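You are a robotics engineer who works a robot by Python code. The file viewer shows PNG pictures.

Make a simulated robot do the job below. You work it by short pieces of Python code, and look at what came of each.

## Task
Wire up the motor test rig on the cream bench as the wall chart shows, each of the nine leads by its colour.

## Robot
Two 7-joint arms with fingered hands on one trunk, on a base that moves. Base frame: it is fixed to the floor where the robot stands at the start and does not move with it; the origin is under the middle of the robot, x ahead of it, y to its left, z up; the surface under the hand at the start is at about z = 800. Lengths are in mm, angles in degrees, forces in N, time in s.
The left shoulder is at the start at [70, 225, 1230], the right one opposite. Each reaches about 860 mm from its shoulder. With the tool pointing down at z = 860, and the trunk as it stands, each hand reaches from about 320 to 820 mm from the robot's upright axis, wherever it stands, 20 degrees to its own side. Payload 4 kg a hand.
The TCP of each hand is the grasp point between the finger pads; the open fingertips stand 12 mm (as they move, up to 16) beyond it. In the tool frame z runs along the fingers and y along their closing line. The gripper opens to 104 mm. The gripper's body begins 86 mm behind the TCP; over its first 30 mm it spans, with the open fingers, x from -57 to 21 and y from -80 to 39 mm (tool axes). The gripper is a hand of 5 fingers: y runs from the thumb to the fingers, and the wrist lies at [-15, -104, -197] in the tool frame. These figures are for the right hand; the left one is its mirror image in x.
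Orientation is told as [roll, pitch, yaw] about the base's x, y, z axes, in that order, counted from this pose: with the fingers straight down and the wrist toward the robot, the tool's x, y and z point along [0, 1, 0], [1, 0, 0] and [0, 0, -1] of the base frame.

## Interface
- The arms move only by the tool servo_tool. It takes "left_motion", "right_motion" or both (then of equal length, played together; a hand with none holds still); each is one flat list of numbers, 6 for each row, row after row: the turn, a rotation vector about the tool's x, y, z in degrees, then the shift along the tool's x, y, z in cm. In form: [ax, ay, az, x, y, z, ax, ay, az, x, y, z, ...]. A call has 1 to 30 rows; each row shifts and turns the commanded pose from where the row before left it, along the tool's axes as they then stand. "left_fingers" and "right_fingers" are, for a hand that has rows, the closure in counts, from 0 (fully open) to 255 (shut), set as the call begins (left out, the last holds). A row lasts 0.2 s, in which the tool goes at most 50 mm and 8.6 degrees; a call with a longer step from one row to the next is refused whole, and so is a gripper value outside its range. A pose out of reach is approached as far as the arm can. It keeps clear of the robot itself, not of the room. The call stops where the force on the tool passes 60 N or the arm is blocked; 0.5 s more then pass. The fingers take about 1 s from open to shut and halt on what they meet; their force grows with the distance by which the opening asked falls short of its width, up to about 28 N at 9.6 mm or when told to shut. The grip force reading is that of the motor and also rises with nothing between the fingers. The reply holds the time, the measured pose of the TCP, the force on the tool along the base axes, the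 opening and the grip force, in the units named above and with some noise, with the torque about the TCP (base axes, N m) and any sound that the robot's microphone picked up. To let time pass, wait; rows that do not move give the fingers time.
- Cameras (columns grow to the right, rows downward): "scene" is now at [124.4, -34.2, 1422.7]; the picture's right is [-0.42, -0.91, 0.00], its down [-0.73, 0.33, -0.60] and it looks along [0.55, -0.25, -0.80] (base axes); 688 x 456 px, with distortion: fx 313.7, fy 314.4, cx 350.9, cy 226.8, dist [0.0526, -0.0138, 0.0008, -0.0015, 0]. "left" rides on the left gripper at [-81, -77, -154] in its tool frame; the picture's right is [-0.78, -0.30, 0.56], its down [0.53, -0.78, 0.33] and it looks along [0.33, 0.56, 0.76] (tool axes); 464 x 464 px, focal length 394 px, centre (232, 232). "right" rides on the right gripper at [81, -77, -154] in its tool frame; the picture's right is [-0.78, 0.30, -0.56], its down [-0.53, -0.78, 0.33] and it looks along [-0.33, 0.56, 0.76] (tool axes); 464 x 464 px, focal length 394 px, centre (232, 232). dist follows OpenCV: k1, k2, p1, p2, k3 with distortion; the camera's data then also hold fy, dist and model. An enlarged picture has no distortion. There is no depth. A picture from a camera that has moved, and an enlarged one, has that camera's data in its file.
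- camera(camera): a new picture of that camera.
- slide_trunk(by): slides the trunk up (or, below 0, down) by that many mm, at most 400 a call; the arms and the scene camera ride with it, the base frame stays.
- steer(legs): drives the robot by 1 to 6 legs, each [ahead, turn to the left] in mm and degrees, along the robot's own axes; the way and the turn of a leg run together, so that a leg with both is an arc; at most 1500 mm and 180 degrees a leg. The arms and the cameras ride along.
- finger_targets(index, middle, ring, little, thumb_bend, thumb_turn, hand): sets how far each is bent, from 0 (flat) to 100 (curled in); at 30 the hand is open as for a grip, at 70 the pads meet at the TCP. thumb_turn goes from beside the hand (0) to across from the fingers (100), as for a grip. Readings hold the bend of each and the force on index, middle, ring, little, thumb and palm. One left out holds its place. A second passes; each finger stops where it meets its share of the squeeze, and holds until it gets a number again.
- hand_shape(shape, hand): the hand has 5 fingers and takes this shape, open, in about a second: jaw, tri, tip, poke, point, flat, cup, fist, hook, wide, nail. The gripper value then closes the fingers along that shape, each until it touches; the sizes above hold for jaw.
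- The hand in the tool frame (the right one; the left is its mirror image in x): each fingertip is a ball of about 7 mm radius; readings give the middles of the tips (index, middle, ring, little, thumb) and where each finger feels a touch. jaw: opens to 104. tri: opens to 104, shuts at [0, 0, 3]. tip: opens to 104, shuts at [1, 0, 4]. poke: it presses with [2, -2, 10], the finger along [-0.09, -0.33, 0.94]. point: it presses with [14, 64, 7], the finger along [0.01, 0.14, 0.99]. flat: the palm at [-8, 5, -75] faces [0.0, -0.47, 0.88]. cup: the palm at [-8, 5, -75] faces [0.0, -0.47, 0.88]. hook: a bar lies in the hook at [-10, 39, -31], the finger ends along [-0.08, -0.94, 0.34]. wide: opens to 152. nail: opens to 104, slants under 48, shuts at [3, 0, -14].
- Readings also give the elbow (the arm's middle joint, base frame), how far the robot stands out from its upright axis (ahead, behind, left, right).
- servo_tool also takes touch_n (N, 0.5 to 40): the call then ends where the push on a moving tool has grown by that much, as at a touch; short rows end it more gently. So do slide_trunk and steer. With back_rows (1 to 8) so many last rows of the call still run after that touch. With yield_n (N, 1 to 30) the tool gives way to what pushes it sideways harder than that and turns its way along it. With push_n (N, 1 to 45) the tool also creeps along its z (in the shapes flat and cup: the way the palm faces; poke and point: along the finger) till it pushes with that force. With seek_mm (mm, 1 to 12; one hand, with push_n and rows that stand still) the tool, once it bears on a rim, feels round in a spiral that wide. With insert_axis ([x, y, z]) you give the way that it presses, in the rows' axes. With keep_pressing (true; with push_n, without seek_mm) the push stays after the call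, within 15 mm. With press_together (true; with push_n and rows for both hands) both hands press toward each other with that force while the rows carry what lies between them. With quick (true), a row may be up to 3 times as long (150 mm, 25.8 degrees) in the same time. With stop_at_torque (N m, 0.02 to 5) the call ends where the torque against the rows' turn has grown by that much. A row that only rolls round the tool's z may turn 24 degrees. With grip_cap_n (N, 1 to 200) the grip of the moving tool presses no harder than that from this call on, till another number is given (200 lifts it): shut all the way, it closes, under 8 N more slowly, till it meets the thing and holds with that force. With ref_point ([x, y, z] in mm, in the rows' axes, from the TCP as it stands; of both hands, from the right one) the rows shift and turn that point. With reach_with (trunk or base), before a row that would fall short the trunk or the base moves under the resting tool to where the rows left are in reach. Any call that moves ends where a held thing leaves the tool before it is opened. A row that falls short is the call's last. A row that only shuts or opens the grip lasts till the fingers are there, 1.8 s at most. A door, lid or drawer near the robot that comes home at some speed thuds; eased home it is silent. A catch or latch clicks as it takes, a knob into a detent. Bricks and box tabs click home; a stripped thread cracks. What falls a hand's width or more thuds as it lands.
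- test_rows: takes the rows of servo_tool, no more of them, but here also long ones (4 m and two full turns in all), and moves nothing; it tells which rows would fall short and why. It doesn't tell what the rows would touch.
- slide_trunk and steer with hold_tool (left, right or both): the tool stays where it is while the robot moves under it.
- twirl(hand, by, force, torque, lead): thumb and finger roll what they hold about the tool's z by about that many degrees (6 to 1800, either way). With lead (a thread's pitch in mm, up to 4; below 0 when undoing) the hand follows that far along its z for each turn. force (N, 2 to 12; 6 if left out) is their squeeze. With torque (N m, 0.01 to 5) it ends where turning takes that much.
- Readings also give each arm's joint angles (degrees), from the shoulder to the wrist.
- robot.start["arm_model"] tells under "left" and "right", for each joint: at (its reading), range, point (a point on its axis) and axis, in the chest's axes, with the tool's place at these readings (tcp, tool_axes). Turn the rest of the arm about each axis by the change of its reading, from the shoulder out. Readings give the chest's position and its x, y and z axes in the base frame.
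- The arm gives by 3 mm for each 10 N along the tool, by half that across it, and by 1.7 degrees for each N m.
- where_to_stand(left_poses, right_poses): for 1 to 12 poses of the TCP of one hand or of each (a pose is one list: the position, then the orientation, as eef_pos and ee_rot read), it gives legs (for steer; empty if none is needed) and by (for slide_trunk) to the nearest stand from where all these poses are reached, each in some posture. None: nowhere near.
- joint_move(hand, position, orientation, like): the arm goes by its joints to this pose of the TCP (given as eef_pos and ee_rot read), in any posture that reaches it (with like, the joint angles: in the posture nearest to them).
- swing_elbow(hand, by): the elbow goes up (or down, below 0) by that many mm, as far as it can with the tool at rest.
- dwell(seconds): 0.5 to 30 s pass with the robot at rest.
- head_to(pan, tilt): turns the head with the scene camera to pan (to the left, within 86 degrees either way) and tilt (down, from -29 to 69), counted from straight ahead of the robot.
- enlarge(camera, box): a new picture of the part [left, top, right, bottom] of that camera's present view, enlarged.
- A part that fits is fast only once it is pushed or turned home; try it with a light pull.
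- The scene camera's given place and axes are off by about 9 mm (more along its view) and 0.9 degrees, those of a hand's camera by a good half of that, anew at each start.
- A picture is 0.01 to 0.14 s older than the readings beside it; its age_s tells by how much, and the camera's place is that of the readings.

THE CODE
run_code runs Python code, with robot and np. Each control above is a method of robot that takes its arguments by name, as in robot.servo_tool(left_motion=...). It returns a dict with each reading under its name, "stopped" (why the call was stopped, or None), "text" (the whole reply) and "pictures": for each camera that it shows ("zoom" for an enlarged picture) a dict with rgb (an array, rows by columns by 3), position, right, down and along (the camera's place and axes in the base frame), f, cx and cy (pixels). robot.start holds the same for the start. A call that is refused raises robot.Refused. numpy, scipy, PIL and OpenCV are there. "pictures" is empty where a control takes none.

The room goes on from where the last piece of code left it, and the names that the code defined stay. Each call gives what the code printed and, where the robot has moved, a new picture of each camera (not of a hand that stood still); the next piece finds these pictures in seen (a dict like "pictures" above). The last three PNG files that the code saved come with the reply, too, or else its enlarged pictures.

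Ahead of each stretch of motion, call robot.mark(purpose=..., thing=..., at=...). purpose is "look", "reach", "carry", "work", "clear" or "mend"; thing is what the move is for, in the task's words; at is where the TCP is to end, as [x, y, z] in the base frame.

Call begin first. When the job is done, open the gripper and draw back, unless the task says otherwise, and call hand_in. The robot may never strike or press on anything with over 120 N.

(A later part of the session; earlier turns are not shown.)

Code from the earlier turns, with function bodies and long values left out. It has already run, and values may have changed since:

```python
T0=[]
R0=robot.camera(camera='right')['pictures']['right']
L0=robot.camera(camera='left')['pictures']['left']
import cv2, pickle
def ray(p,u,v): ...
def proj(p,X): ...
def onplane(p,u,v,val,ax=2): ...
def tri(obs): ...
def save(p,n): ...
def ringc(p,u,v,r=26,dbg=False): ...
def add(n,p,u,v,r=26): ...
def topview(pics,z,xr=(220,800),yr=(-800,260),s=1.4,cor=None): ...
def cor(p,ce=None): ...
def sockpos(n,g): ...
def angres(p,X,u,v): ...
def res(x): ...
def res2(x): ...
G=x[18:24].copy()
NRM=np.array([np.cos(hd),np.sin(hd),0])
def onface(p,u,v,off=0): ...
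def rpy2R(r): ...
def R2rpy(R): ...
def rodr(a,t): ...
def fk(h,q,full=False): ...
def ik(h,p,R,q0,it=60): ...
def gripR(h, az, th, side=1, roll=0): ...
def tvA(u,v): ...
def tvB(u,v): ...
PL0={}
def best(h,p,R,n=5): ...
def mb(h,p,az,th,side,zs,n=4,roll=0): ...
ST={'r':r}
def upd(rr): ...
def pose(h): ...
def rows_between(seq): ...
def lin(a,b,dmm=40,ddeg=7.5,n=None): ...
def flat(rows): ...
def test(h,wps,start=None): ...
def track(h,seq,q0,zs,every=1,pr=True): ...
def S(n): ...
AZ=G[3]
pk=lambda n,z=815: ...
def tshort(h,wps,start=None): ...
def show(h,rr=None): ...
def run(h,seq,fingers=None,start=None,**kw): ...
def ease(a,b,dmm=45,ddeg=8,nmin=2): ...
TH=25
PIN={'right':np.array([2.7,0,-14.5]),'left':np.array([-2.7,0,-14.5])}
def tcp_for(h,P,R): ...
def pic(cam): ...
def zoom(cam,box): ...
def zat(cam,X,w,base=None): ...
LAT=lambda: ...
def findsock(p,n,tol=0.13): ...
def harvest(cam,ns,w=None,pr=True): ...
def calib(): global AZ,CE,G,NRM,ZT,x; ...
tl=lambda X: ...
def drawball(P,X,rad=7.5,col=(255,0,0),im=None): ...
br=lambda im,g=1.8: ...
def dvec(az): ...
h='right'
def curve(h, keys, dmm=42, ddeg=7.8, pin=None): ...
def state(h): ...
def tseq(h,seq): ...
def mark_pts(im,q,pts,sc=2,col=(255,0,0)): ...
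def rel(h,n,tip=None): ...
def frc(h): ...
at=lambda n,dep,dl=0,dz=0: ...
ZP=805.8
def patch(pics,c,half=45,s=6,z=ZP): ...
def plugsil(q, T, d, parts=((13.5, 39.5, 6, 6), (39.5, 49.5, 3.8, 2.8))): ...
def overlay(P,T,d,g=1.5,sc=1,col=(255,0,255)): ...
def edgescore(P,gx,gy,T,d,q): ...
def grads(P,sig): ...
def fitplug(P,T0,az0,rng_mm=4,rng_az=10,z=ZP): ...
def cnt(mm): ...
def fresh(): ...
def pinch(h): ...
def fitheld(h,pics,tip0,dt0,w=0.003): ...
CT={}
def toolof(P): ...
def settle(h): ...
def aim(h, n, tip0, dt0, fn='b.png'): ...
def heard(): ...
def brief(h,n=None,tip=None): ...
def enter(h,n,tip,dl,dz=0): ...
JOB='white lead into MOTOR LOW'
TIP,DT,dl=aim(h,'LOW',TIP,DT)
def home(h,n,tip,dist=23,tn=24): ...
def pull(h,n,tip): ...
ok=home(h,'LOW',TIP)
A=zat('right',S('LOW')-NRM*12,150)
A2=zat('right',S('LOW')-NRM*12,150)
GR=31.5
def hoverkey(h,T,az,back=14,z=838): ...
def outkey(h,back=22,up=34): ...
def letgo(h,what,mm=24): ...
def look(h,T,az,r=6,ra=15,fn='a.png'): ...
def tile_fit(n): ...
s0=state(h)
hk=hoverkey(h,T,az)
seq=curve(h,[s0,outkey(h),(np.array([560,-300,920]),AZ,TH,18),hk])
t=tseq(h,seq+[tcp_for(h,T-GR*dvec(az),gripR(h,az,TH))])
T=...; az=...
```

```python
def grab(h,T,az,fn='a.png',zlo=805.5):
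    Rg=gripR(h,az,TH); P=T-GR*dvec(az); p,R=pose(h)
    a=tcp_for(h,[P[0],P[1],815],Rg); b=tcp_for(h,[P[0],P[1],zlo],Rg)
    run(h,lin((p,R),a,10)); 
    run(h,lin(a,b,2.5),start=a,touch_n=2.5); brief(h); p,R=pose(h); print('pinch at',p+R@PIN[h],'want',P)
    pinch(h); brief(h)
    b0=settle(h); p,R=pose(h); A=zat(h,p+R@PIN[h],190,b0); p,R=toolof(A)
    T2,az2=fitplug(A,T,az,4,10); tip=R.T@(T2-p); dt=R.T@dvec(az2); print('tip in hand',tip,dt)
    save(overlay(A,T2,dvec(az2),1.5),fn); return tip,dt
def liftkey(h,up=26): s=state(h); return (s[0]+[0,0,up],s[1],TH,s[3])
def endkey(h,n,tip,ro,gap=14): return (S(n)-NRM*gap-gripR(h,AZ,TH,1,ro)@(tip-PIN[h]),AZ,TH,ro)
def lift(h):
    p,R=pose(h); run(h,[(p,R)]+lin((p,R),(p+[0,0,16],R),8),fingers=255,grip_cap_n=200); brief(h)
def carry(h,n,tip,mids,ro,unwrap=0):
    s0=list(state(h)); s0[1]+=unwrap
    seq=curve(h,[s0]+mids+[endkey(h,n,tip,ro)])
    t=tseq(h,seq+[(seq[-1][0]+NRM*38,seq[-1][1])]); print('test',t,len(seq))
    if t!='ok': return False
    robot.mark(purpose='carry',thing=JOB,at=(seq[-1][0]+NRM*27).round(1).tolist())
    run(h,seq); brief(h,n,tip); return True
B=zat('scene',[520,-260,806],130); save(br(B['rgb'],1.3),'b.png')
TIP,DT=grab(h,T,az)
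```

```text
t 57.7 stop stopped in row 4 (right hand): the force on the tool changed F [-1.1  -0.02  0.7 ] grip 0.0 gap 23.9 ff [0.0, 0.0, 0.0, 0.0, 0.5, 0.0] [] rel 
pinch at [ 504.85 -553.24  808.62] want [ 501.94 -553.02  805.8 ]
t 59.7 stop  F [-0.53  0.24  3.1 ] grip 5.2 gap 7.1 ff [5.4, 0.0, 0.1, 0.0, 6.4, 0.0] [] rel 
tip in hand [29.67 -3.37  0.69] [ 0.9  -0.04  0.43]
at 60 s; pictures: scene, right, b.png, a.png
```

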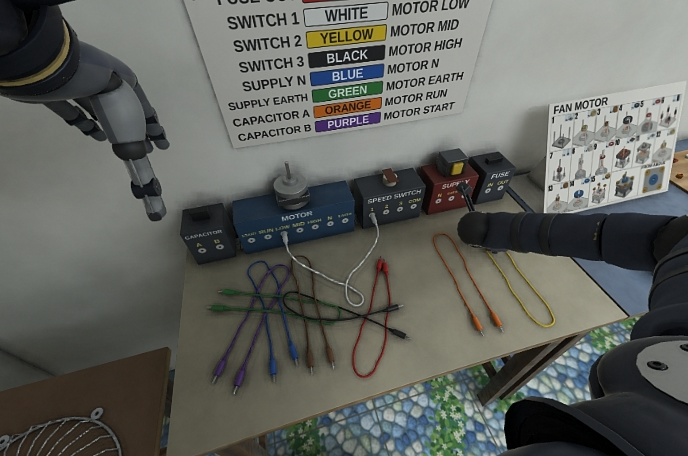

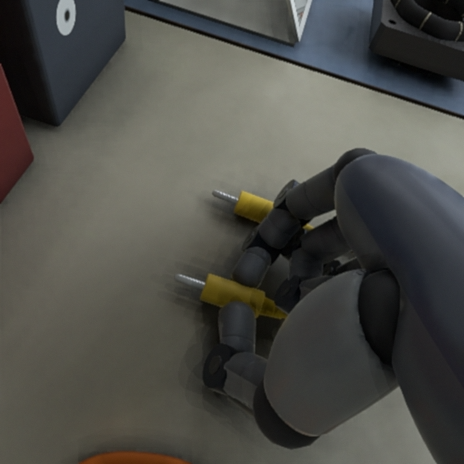

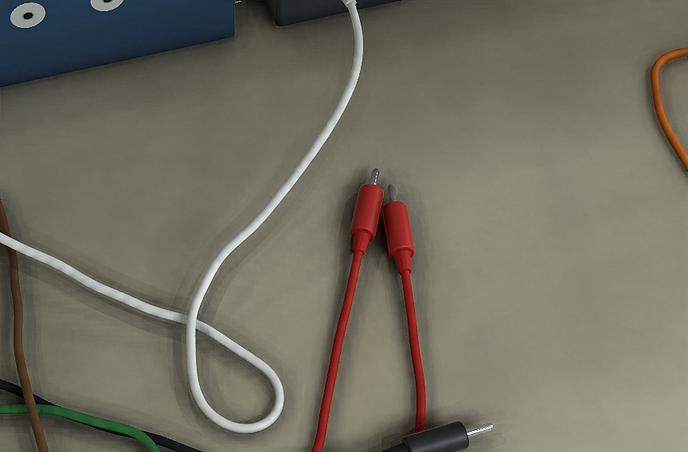

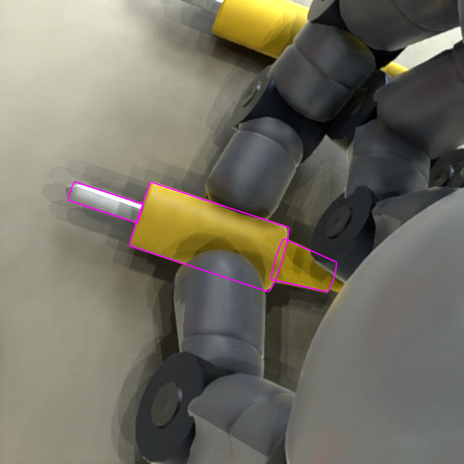

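```python
JOB='yellow lead into SWITCH 2'; N='s2'
robot.mark(purpose='carry',thing=JOB,at=(S(N)-NRM*10-[0,0,12]).round(1).tolist())
lift(h)
if carry(h,N,TIP,[(np.array([535,-480,875]),-8,TH,12)],25):
    TIP,DT,dl=aim(h,N,TIP,DT)
    B=zat('scene',S(N)-NRM*50,90); save(br(B['rgb'],1.4),'a.png')
```

```text
t 60.8 stop  F [-0.09 -0.11 -0.2 ] grip 12.7 gap 3.5 ff [11.5, 0.0, 0.1, 0.1, 11.6, 0.0] [] rel 
test ok 9
t 63.1 stop  F [-1.05 -1.43  0.3 ] grip 12.8 gap 3.6 ff [11.6, 0.1, 0.1, 0.0, 11.5, 0.0] [] rel [-13.65   1.33  -0.29]
tip [29.54 -3.44  1.27] dir [ 0.91 -0.02  0.41] chg [ 0.15 -0.81  1.26  1.52 -1.38] rel [-15.1    0.7   -3.21] socket off [-0.2   0.75]
at 63 s; pictures: scene, right, b.png, a.png
```

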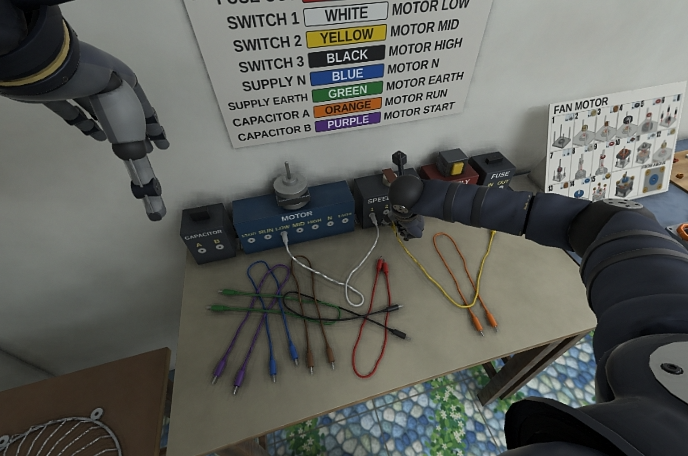

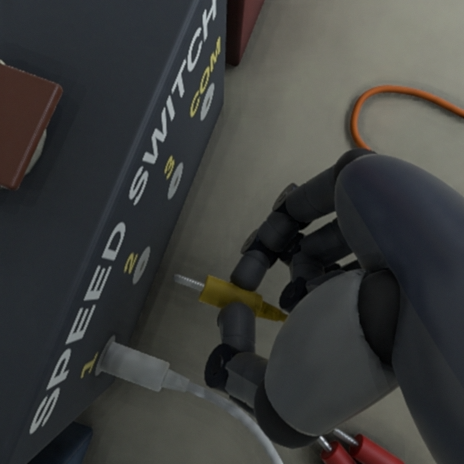

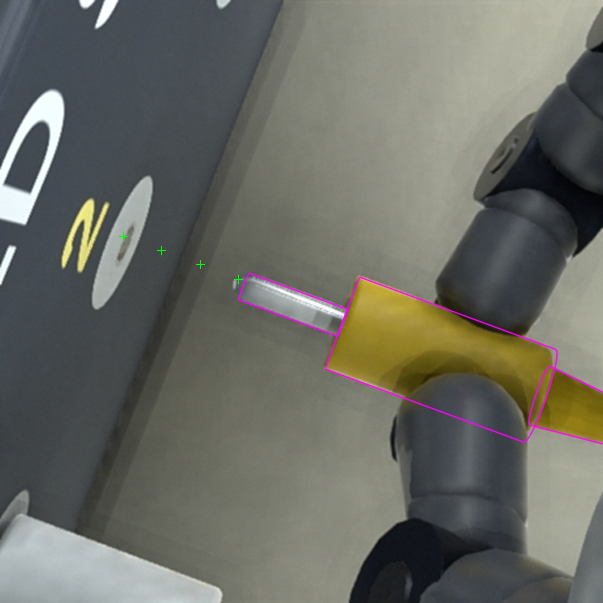

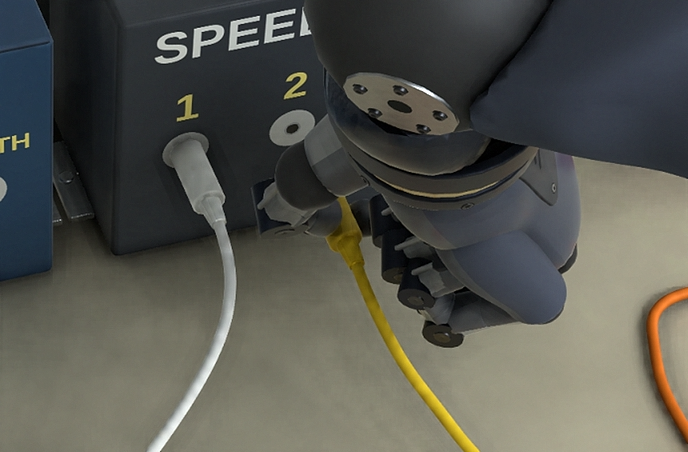

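```python
def fixdepth(h,tip,u0=12.1):
    sg=1 if h=='right' else -1; up=np.array([sg*np.sin(np.radians(TH)),0,-np.cos(np.radians(TH))]); d=tip-CT[h][0]; d/=np.linalg.norm(d)
    return tip+d*(u0-tip@up)/(d@up)
def plug_in(h,n,tip,dl,fn='a.png'):
    dep=enter(h,n,tip,dl); A=zat(h,S(n)-NRM*12,170); ims=[A['rgb']]; ok=False
    if dep>3.3:
        ok=home(h,n,tip)
        if ok: pull(h,n,tip); ok=frc(h)[0]>1.5
        ims.append(zat(h,S(n)-NRM*12,170)['rgb'])
    save(br(np.hstack(ims),1.6),fn); print('OK' if ok else 'NOT DONE'); return ok
TIP=fixdepth(h,TIP); print(TIP)
ok=plug_in(h,N,TIP,dl)
```

```text
[29.78 -3.78  0.54]
t 65.2 stop stopped in row 8 (right hand): the force on the tool changed F [ 0.05 -0.4  -0.6 ] grip 21.3 gap 3.7 ff [18.6, 0.1, 0.0, 0.0, 18.1, 0.0] [] rel [1.71 1.46 2.05]
NOT DONE
at 65 s; pictures: scene, right, a.png
```

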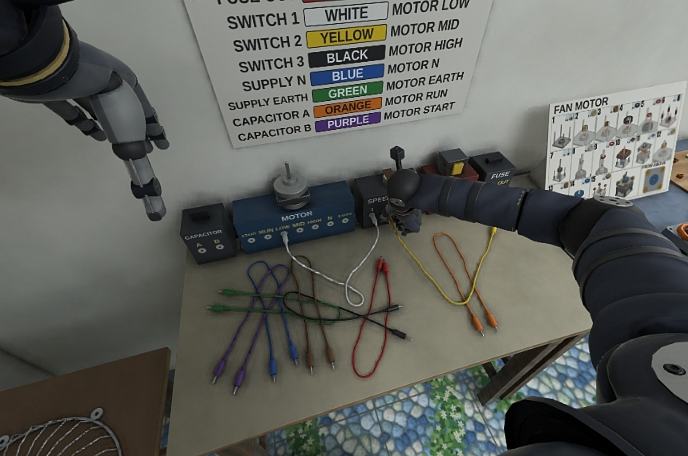

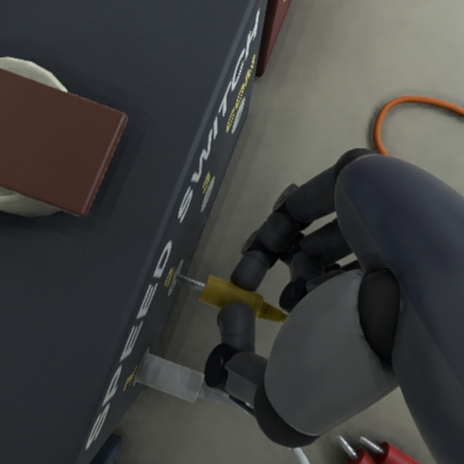

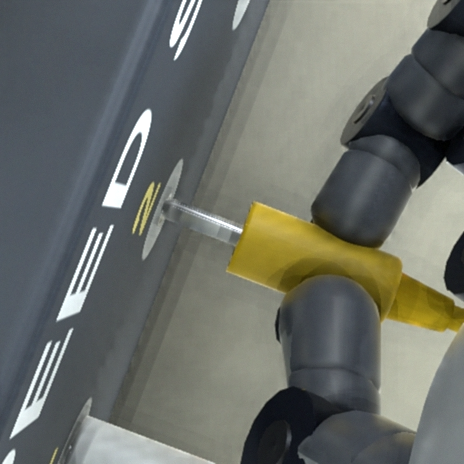

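```python
print(ST['r']['pictures'].keys()); print('reading',pose(h)[0],R2rpy(pose(h)[1]))
b=settle(h); print('camera ',pose(h)[0],R2rpy(pose(h)[1]),rel(h,N,TIP))
A=zat(h,S(N)-NRM*6,90,b); im=br(A['rgb'],1.6); save(cv2.resize(im,None,fx=1.6,fy=1.6,interpolation=cv2.INTER_CUBIC),'a.png')
B=zat('scene',S(N)-NRM*15,50); save(br(B['rgb'],1.5),'b.png')
```

```text
dict_keys([])
reading [ 619.5 -342.5  838.9] [ 24.9  25.2 -96.6]
camera  [ 617.98 -343.38  838.09] [ 24.93  25.16 -96.65] [0.29 0.4  1.26]
at 65 s; pictures: a.png, b.png
```

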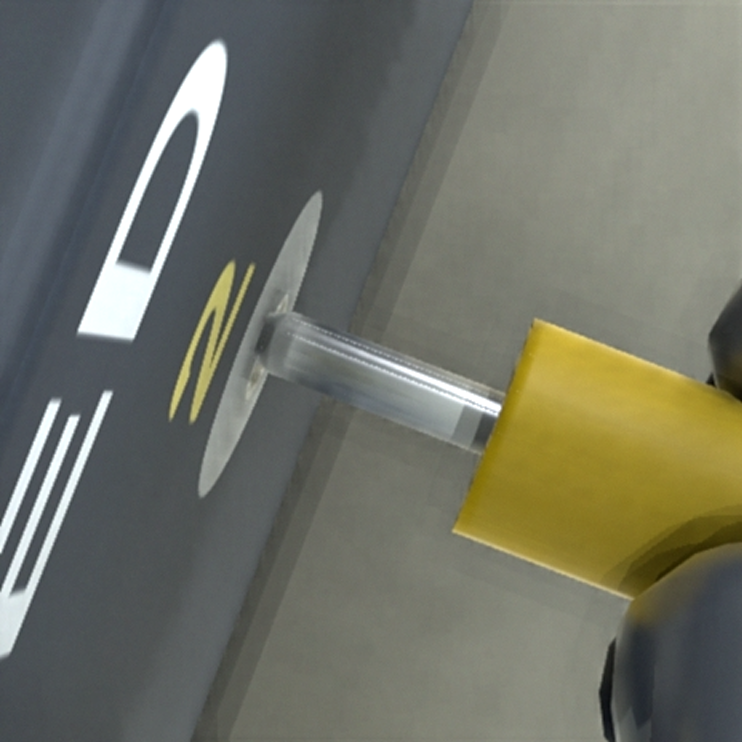

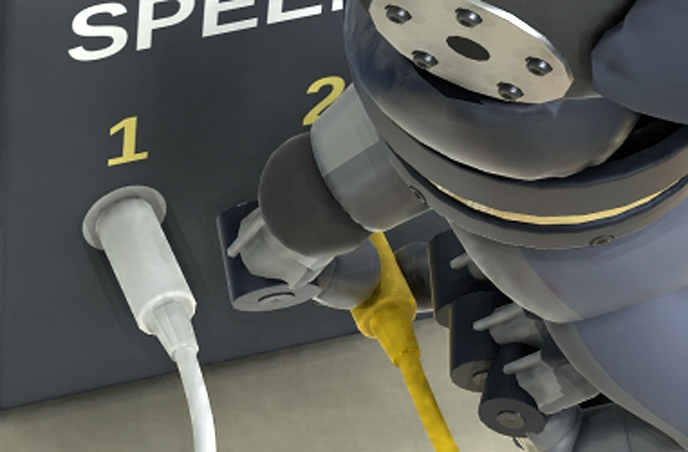

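```python
p,R=pose(h); a=(p+[0,0,-2.0],R)
run(h,[a]+lin(a,(a[0]+NRM*7,R),1.8),touch_n=4); brief(h,N,TIP)
dep=rel(h,N,TIP)[0]; ims=[zat(h,S(N)-NRM*12,170)['rgb']]
if dep>4:
    ok=home(h,N,TIP)
    if ok: pull(h,N,TIP)
    ims.append(zat(h,S(N)-NRM*12,170)['rgb'])
save(br(np.hstack(ims),1.6),'a.png')
```

```text
t 66.9 stop stopped in row 5 (right hand): the force on the tool changed F [-1.27  1.47  0.  ] grip 22.2 gap 3.7 ff [19.2, 0.1, 0.0, 0.0, 20.5, 0.0] [] rel [4.79 2.31 0.44]
t 69.7 stop stopped in row 10 (right hand): the force on the tool change F [-9.34  0.75  3.8 ] grip 27.8 gap 3.7 ff [28.8, 0.1, 0.0, 0.1, 30.3, 0.0] [] rel [16.06  1.1   1.98]
at 70 s; pictures: scene, right, a.png
```

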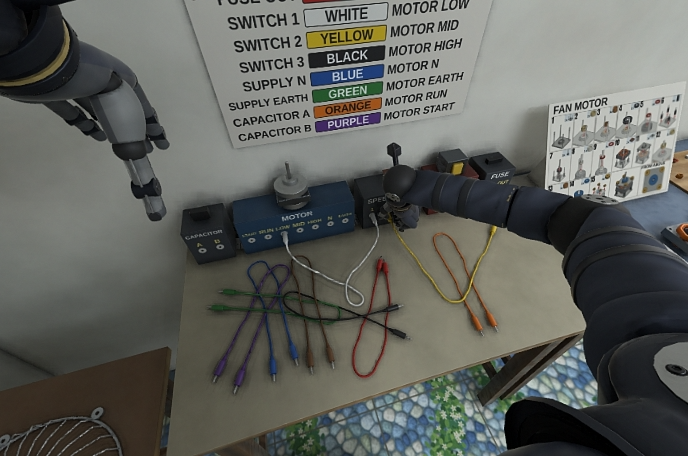

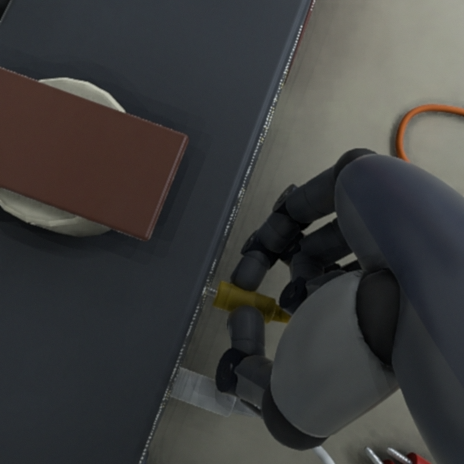

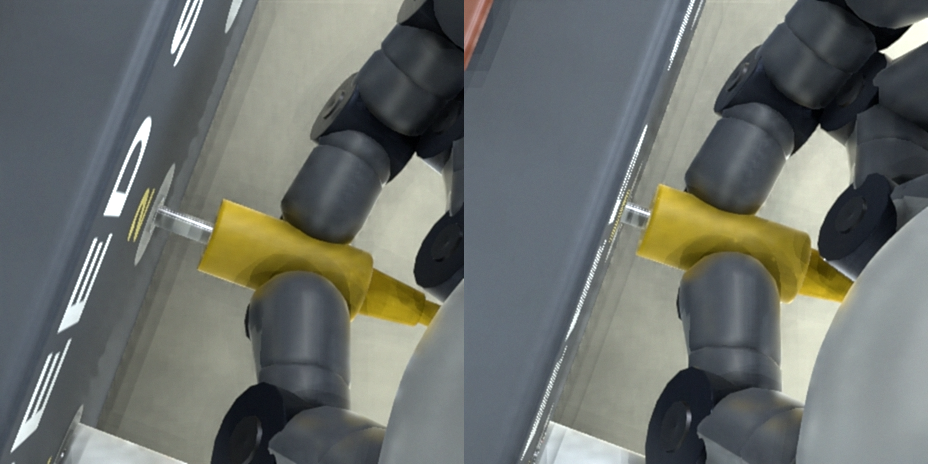

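```python
show(h)
B=zat('scene',S(N)-NRM*25,45); A=zat(h,S(N)-NRM*18,110)
Tq=S(N)+NRM*9.5
save(overlay(B,Tq,NRM,1.5,1.4),'a.png'); save(overlay(A,Tq,NRM,1.5,1.6),'b.png')
```

```text
t 69.7 stop: stopped in row 10 (right hand): the force on the tool changed by as much as was asked; the commanded pose now lies on the row's line, as far along as the tool got | {'eef_pos': [633.7, -344.4, 838.9], 'ee_rot': [24.7, 24.9, -97.0], 'ft_force': [-9.2, 1.8, 3.8], 'ft_torque': [-0.02, -0.09, -0.07], 'finger_gap': 3.7, 'grip_force': 27.8, 'bend': [75.0, 100.0, 100.0, 100.0, 50.0, 100.0], 'finger forces': [28.8, 0.1, 0.0, 0.1, 30.3, 0.0], 'fingertips': [[3.9, 7.0, -13.3], [-7.7, -2.0, -58.4], [-25.1, -3.6, -66.4], [-36.7, -5.1, -70.3], [-1.7, -11.8, -15.9]], 'touch': [[3.9, 3.0, -10.4], None, None, None, [-0.1, -7.5, -11.1]], 'joint angles': [58.2, 47.1, -74.8, 79.4, -133.8, 72.4, -32.2], 'elbow': [273.8, -451.6, 1107.3]}
  >> right joints allow a turn about the tool's z of: [100.0, -40.0]
  >> stopped in row 10 (right hand): the force on the tool changed by as much as was asked; the commanded pose now lies on the row's line, as far along as the tool got
at 70 s; pictures: a.png, b.png
```

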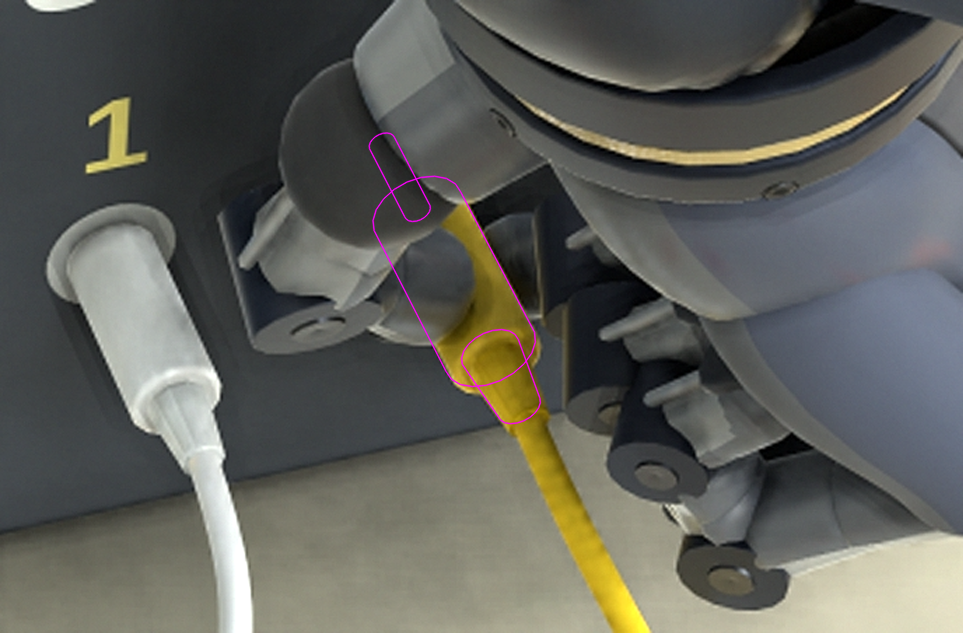

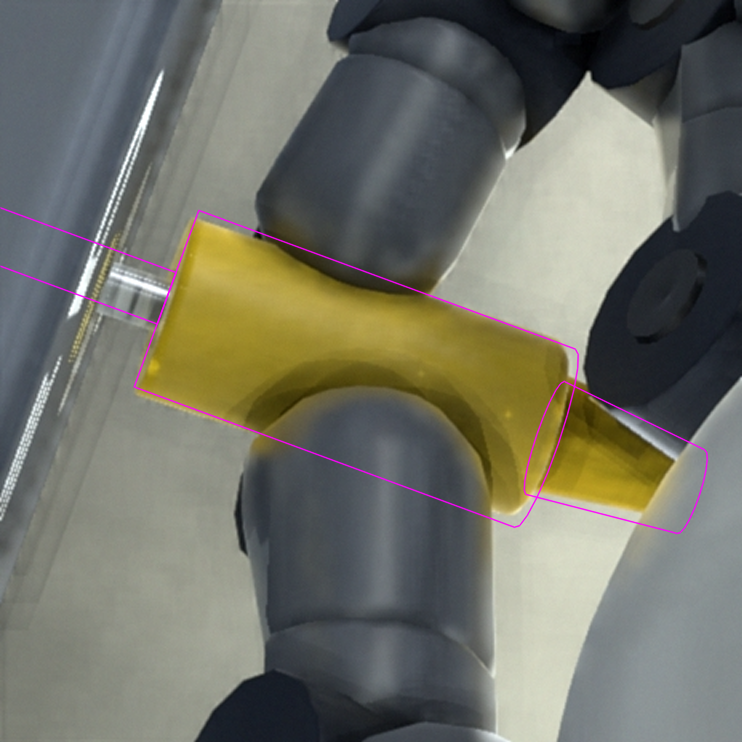

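```python
ok=home(h,N,TIP,dist=15,tn=24)
ims=[zat(h,S(N)-NRM*12,170)['rgb']]
if ok: pull(h,N,TIP); ims.append(zat(h,S(N)-NRM*12,170)['rgb'])
save(br(np.hstack(ims),1.6),'a.png')
```

```text
t 71.6 stop  F [-25.74   3.31   3.1 ] grip 28.3 gap 4.3 ff [29.9, 0.1, 0.0, 0.0, 34.0, 0.0] [] rel [23.63  2.19 -0.67]
at 72 s; pictures: scene, right, a.png
```

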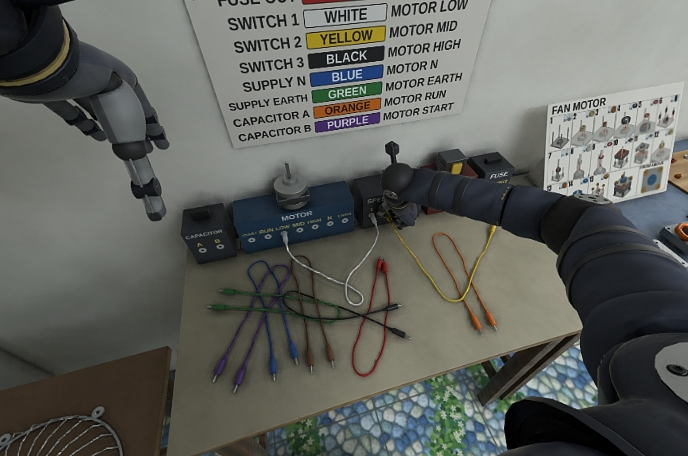

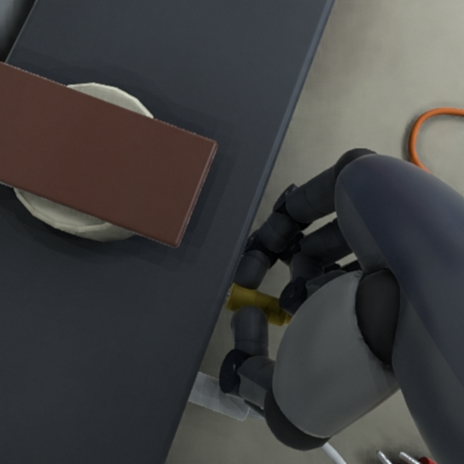

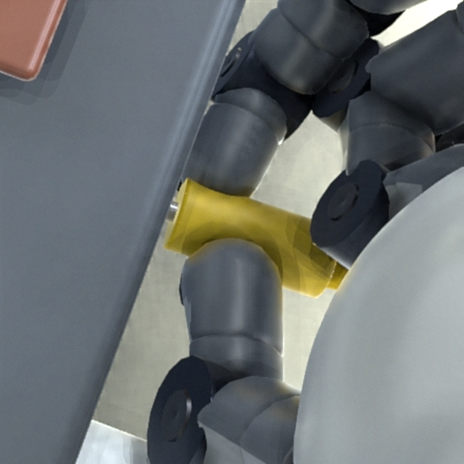

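```python
robot.mark(purpose='mend',thing='yellow lead into SWITCH 2: grip behind the shoulder',at=(pose(h)[0]-NRM*30).round(1).tolist())
p,R=pose(h); run(h,lin((p,R),(p-NRM*12,R),4)); brief(h,N,TIP)
p,R=pose(h); run(h,[(p,R),(p,R)],fingers=cnt(20)); brief(h,N,TIP)
A=zat(h,S(N)-NRM*18,130); print(rel(h,N,PIN[h]))
save(overlay(A,S(N)+NRM*10,NRM,1.5,1.5),'a.png')
```

```text
t 72.6 stop  F [-4.9   0.65  1.7 ] grip 28.6 gap 3.6 ff [28.6, 0.0, 0.0, 0.0, 30.4, 0.0] [] rel [21.13  2.19  1.5 ]
t 74.5 stop  F [ 0.96  0.41 -0.2 ] grip 0.0 gap 21.3 ff [0.0, 0.5, 0.0, 0.0, 0.1, 0.0] [] rel [21.35  1.45  0.36]
[-8.89 -1.91  0.98]
at 75 s; pictures: scene, right, left, a.png
```

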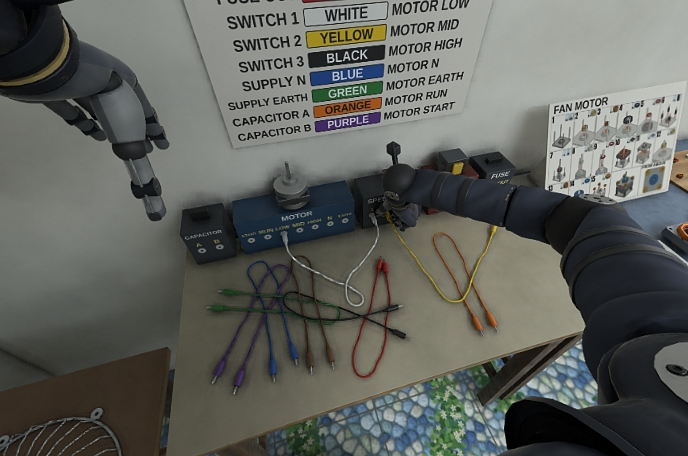

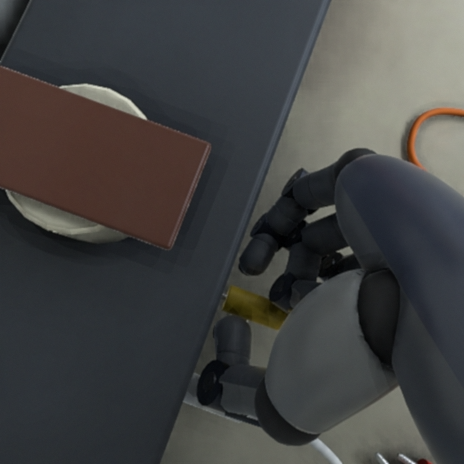

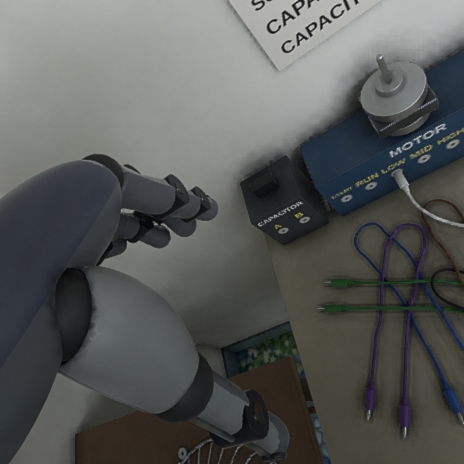

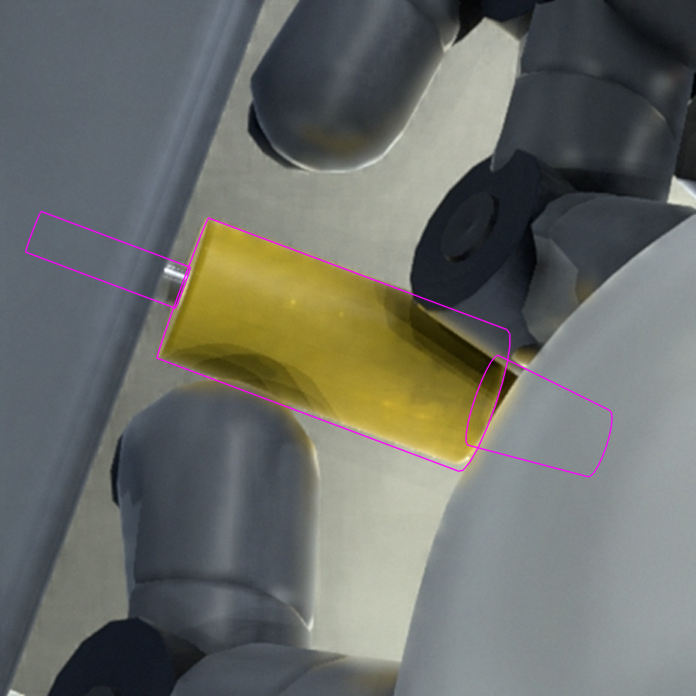

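```python
p,R=pose(h); a=(p-NRM*28+LAT()*1.2+[0,0,-0.8],R)
run(h,lin((p,R),a,10)); brief(h,N,PIN[h])
run(h,[a,a],start=a,fingers=255,grip_cap_n=200); show(h)
A=zat(h,S(N)-NRM*25,150); save(overlay(A,S(N)+NRM*10,NRM,1.5,1.3),'a.png')
B=zat('scene',S(N)-NRM*25,45); save(overlay(B,S(N)+NRM*10,NRM,1.5,1),'b.png')
```

```text
t 75.7 stop  F [-0.32  0.16 -0.7 ] grip 0.0 gap 20.2 ff [0.0, 0.1, 0.0, 0.0, 0.0, 0.1] [] rel [-35.47  -1.69  -0.31]
t 77.8 stop: None | {'eef_pos': [612.4, -341.6, 836.3], 'ee_rot': [24.9, 25.2, -96.5], 'ft_force': [-0.8, 0.1, 0.5], 'mean force': [0.05, 0.17, 0.09], 'ft_torque': [-0.04, -0.01, -0.01], 'finger_gap': 0.0, 'grip_force': 13.2, 'bend': [76.0, 99.0, 100.0, 100.0, 50.0, 100.0], 'finger forces': [10.1, 0.0, 0.1, 0.0, 10.5, 0.0], 'fingertips': [[4.3, 5.2, -14.0], [-9.5, -2.5, -57.4], [-24.0, -5.5, -64.2], [-36.0, -6.5, -68.9], [2.8, -10.7, -15.3]], 'touch': [[4.2, 1.8, -12.8], None, None, None, [3.4, -4.7, -13.9]], 'joint angles': [56.6, 50.3, -75.0, 85.8, -135.0, 73.1, -29.1], 'elbow': [259.1, -467.5, 1112.7]}
  >> right joints allow a turn about the tool's z of: [250.0, -40.0]
at 78 s; pictures: scene, right, a.png, b.png
```

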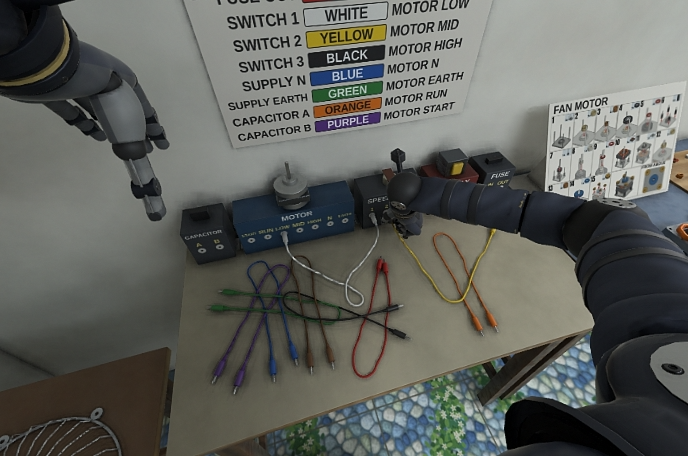

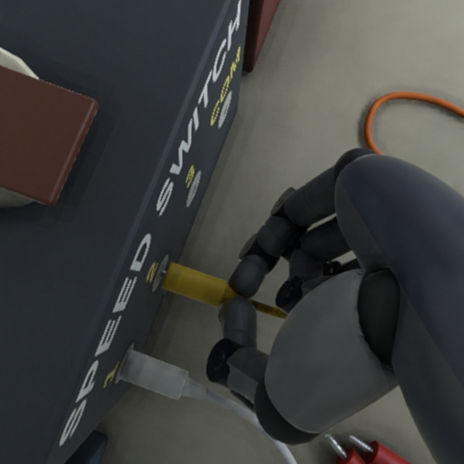

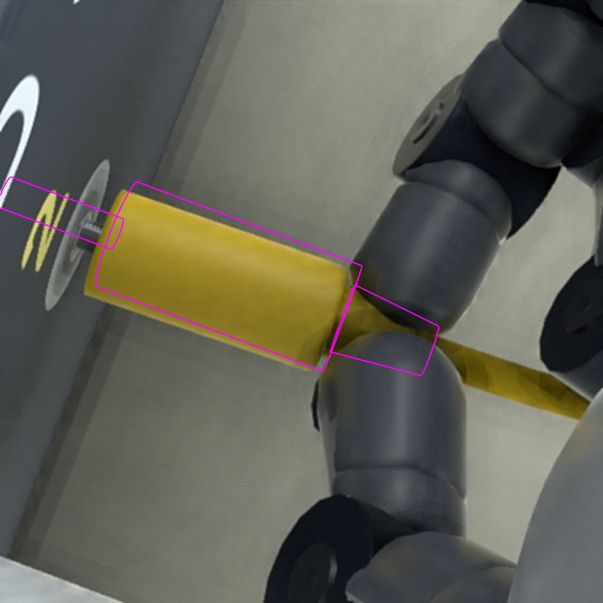

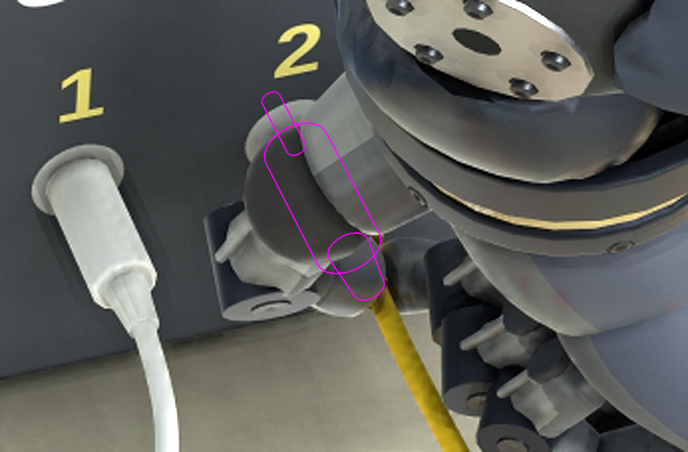

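```python
robot.mark(purpose='work',thing=JOB,at=(pose(h)[0]+NRM*6).round(1).tolist())
ok=home(h,N,PIN[h],dist=24,tn=36)
A=zat(h,S(N)-NRM*25,150); save(overlay(A,S(N)+NRM*13.5,NRM,1.5,1.3),'a.png'); show(h)
```

```text
t 80.4 stop stopped in row 10 (right hand): the force on the tool change F [-8.59  0.33  1.6 ] grip 27.9 gap 0.6 ff [28.5, 0.0, 0.0, 0.0, 28.3, 0.0] ['heard: snap'] rel [-32.15  -0.73  -3.25]
t 80.4 stop: stopped in row 10 (right hand): the force on the tool changed by as much as was asked; the commanded pose now lies on the row's line, as far along as the tool got | {'eef_pos': [615.9, -341.1, 832.9], 'ee_rot': [24.2, 24.7, -97.2], 'ft_force': [-8.5, 1.3, 1.6], 'ft_torque': [-0.03, -0.05, -0.08], 'finger_gap': 0.6, 'grip_force': 27.9, 'bend': [77.0, 100.0, 100.0, 100.0, 50.0, 100.0], 'finger forces': [28.5, 0.0, 0.0, 0.0, 28.3, 0.0], 'fingertips': [[4.0, 3.6, -14.5], [-8.6, -2.6, -59.2], [-25.4, -4.6, -64.5], [-37.1, -6.2, -71.7], [2.2, -9.8, -16.2]], 'touch': [[5.5, 0.2, -13.2], None, None, None, [3.0, -5.2, -14.9]], 'joint angles': [56.7, 48.9, -75.1, 83.4, -134.7, 73.2, -29.9], 'elbow': [268.7, -459.3, 1110.3]}
  >> right joints allow a turn about the tool's z of: [250.0, -40.0]
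  >> heard: snap
  >> stopped in row 10 (right hand): the force on the tool changed by as much as was asked; the commanded pose now lies on the row's line, as far along as the tool got
at 80 s; pictures: scene, right, a.png
```

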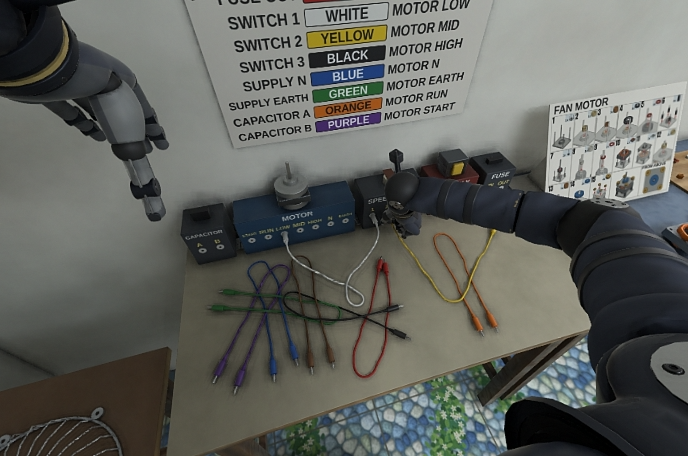

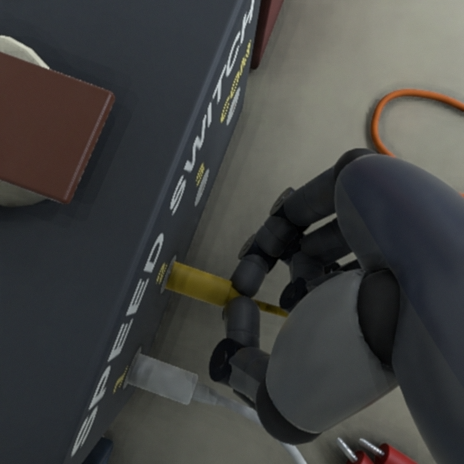

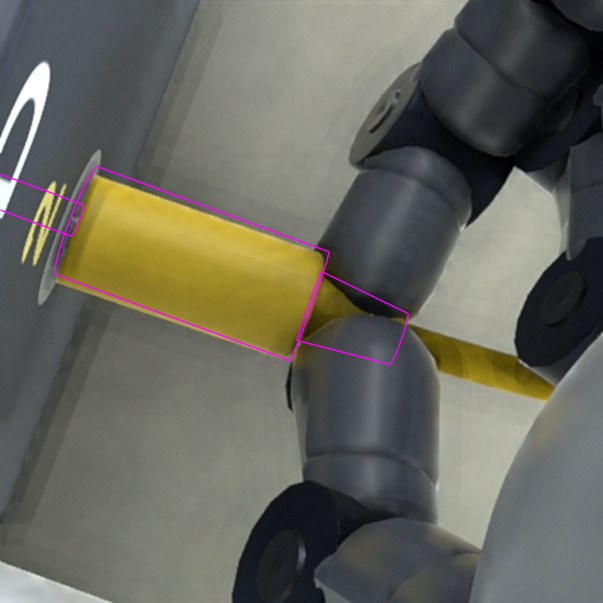

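```python
pull(h,N,PIN[h])
A=zat(h,S(N)-NRM*10+LAT()*20,200)
T,az=tile_fit('ye2')
B=zat('scene',T-25*dvec(az),80); T,az=fitplug(B,T,az,8,20); print(T,az)
save(np.hstack([br(A['rgb'],1.5)[:452],overlay(B,T,dvec(az),1.2)]),'a.png')
```

```text
t 81.2 stop  F [2.86 1.43 3.7 ] grip 27.6 gap 0.1 ff [23.7, 0.0, 0.0, 0.0, 26.8, 0.0] [] rel [-33.85  -2.05  -2.77]
[ 526.1  -602.22  805.8 ] -32.447416712399296
at 81 s; pictures: scene, a.png
```

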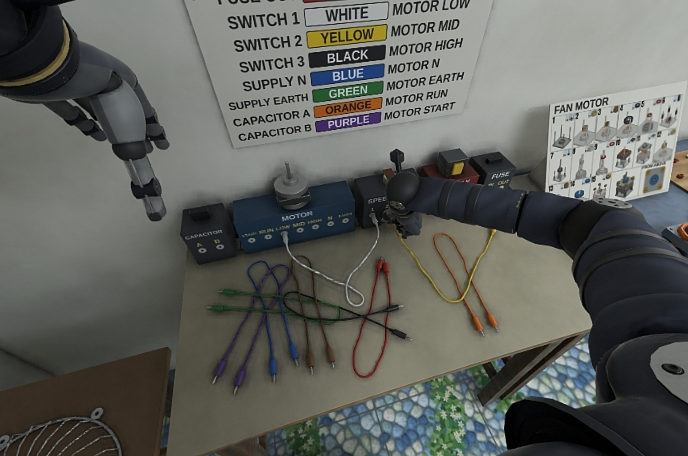

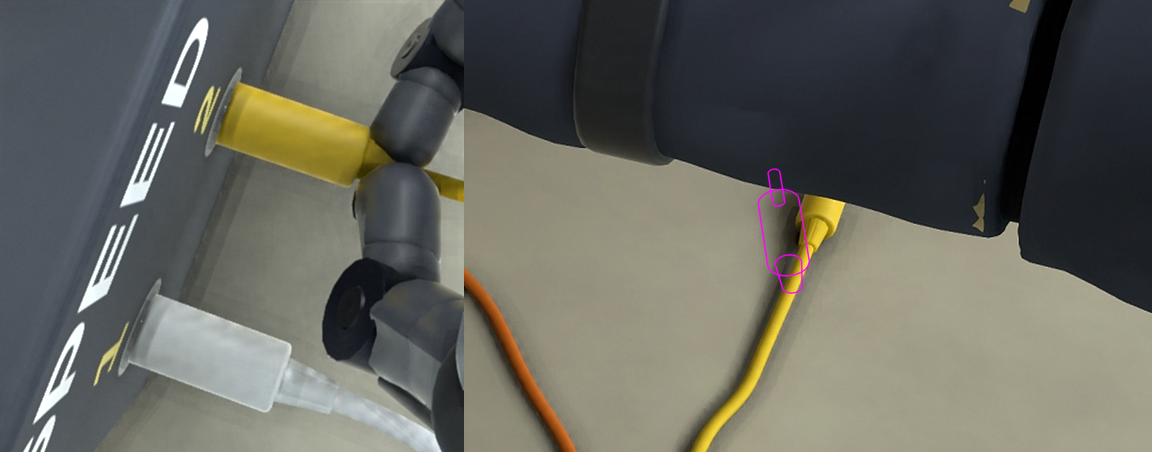

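```python
a=onplane(cor(B),820-464,226,ZP); b=onplane(cor(B),795-464,270,ZP-2); d=(a-b)[:2]; az=np.degrees(np.arctan2(d[1],d[0])); T=a+39.5*dvec(az); print(T,az)
def reach(h,T,az,what,mids=(),unwrap=0,go=True,hz=838):
    s0=list(state(h)); s0[1]+=unwrap; ok_=list(outkey(h)); ok_[1]+=unwrap
    seq=curve(h,[s0,ok_]+list(mids)+[hoverkey(h,T,az,z=hz)]); fin=tcp_for(h,T-GR*dvec(az),gripR(h,az,TH)); t=tseq(h,seq+[fin]); print('test',t,len(seq))
    if t!='ok' or not go: return False
    robot.mark(purpose='reach',thing=what,at=fin[0].round(1).tolist()); run(h,seq); brief(h); return True
def letgo(h,what,mm=24):
    p,R=pose(h); robot.mark(purpose='clear',thing=what,at=(p-NRM*22+[0,0,34]).round(1).tolist())
    run(h,[(p,R),(p,R)],fingers=cnt(mm))
mids=[(np.array([540,-500,885]),-35,TH,15)]
reach(h,T,az,'',mids,go=False)
```

```text
[ 521.7  -634.15  805.8 ] -58.791661730758946
test ok 11
at 81 s; pictures: scene
```

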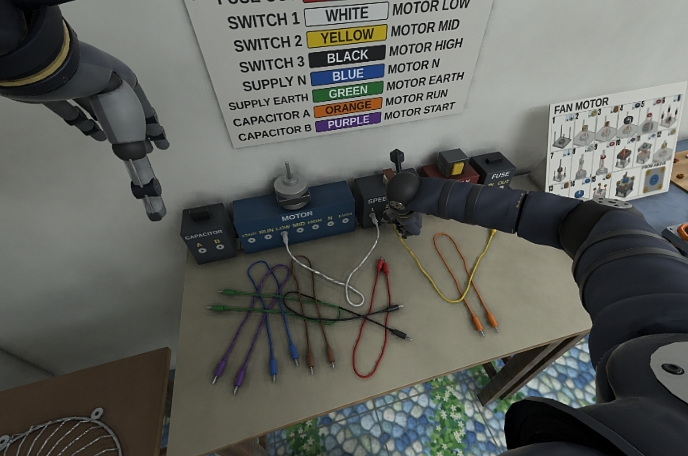

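```python
SPH={'wrist':([-15,-104,-197],55),'flange':([-15,-62,-140],48),'camera':([84,-81,-160],28),'knuckle':([3,48,-40],11),'backhand':([-15,25,-90],26),'thumb':([3,-48,-65],18),'little':([-45,30,-60],16)}
def obst():
    lat=lambda n:(S(n)-G[:3])@LAT()
    B=[((0,lat('OUT')-28,700),(110,lat('cA')+28,916)),((-4,lat('MID')-50,900),(100,lat('MID')+50,996)),((38,lat('MID')-6,900),(52,lat('MID')+6,1031)),
       ((10,lat('sE')-32,900),(90,lat('sE')+32,968)),((15,lat('s2')-45,900),(80,lat('s2')+5,948)),((20,lat('cB')-5,900),(70,lat('cA')+5,940)),((20,lat('OUT')-5,900),(70,lat('IN')+5,935)),((105,-2000,0),(300,2000,3000))]
    return [(np.array(a,float),np.array(b,float)) for a,b in B]
def clear(h,seq):
    sg=np.array([1 if h=='right' else -1,1,1]); out={}; OB=obst()
    for p,R in seq:
        for k,(c,r_) in SPH.items():
            X=p+R@(np.array(c)*sg); Y=np.array([(X-G[:3])@NRM,(X-G[:3])@LAT(),X[2]])
            d=min(np.linalg.norm(np.maximum(0,np.maximum(a-Y,Y-b))) for a,b in OB)-r_; out[k]=min(out.get(k,999),d)
    return {k:int(v) for k,v in out.items() if v<25}
def reach(h,T,az,what,mids=(),unwrap=0,go=True,hz=838,out=True,fingers=None):
    s0=list(state(h)); s0[1]+=unwrap; ok_=list(outkey(h)); ok_[1]+=unwrap
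    seq=curve(h,[s0]+([ok_] if out else [])+list(mids)+[hoverkey(h,T,az,z=hz)]); fin=tcp_for(h,T-GR*dvec(az),gripR(h,az,TH)); t=tseq(h,seq+[fin]); cl=clear(h,seq[2:]+[fin]); print('test',t,len(seq),cl)
    if t!='ok' or not go or min(list(cl.values())+[9])<5: return False
    robot.mark(purpose='reach',thing=what,at=fin[0].round(1).tolist()); run(h,seq,fingers=fingers); brief(h); return True
def carry(h,n,tip,mids,ro,unwrap=0,go=True):
    s0=list(state(h)); s0[1]+=unwrap
    seq=curve(h,[s0]+mids+[endkey(h,n,tip,ro)])
    t=tseq(h,seq+[(seq[-1][0]+NRM*40,seq[-1][1])]); cl=clear(h,seq); print('test',t,len(seq),cl,'home',clear(h,[(seq[-1][0]+NRM*33,seq[-1][1])]))
    if t!='ok' or not go or min(list(cl.values())+[9])<5: return False
    robot.mark(purpose='carry',thing=JOB,at=(seq[-1][0]+NRM*27).round(1).tolist())
    run(h,seq); brief(h,n,tip); return True
def look(h,T,az,r=6,ra=15,fn='a.png'):
    b=pic(h); A=zat(h,T-25*dvec(az),190,b); T2,az2=fitplug(A,T,az,r,ra); save(overlay(A,T2,dvec(az2),1.5),fn); print('plug',T2,round(az2,1),'moved',T2[:2]-T[:2],round(az2-az,1)); return T2,az2
letgo(h,'yellow lead in SWITCH 2')
if reach(h,T,az,'yellow lead, second plug',mids): T,az=look(h,T,az,8,20)
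```

```text
test ok 11 {'camera': 21}
t 85.8 stop  F [ 0.34  0.54 -0.2 ] grip 0.1 gap 24.4 ff [0.0, 0.0, 0.0, 0.0, 0.1, 0.0] [] rel 
plug [ 526.24 -629.96  805.8 ] -52.3 moved [4.54 4.19] 6.5
at 86 s; pictures: scene, right, a.png
```

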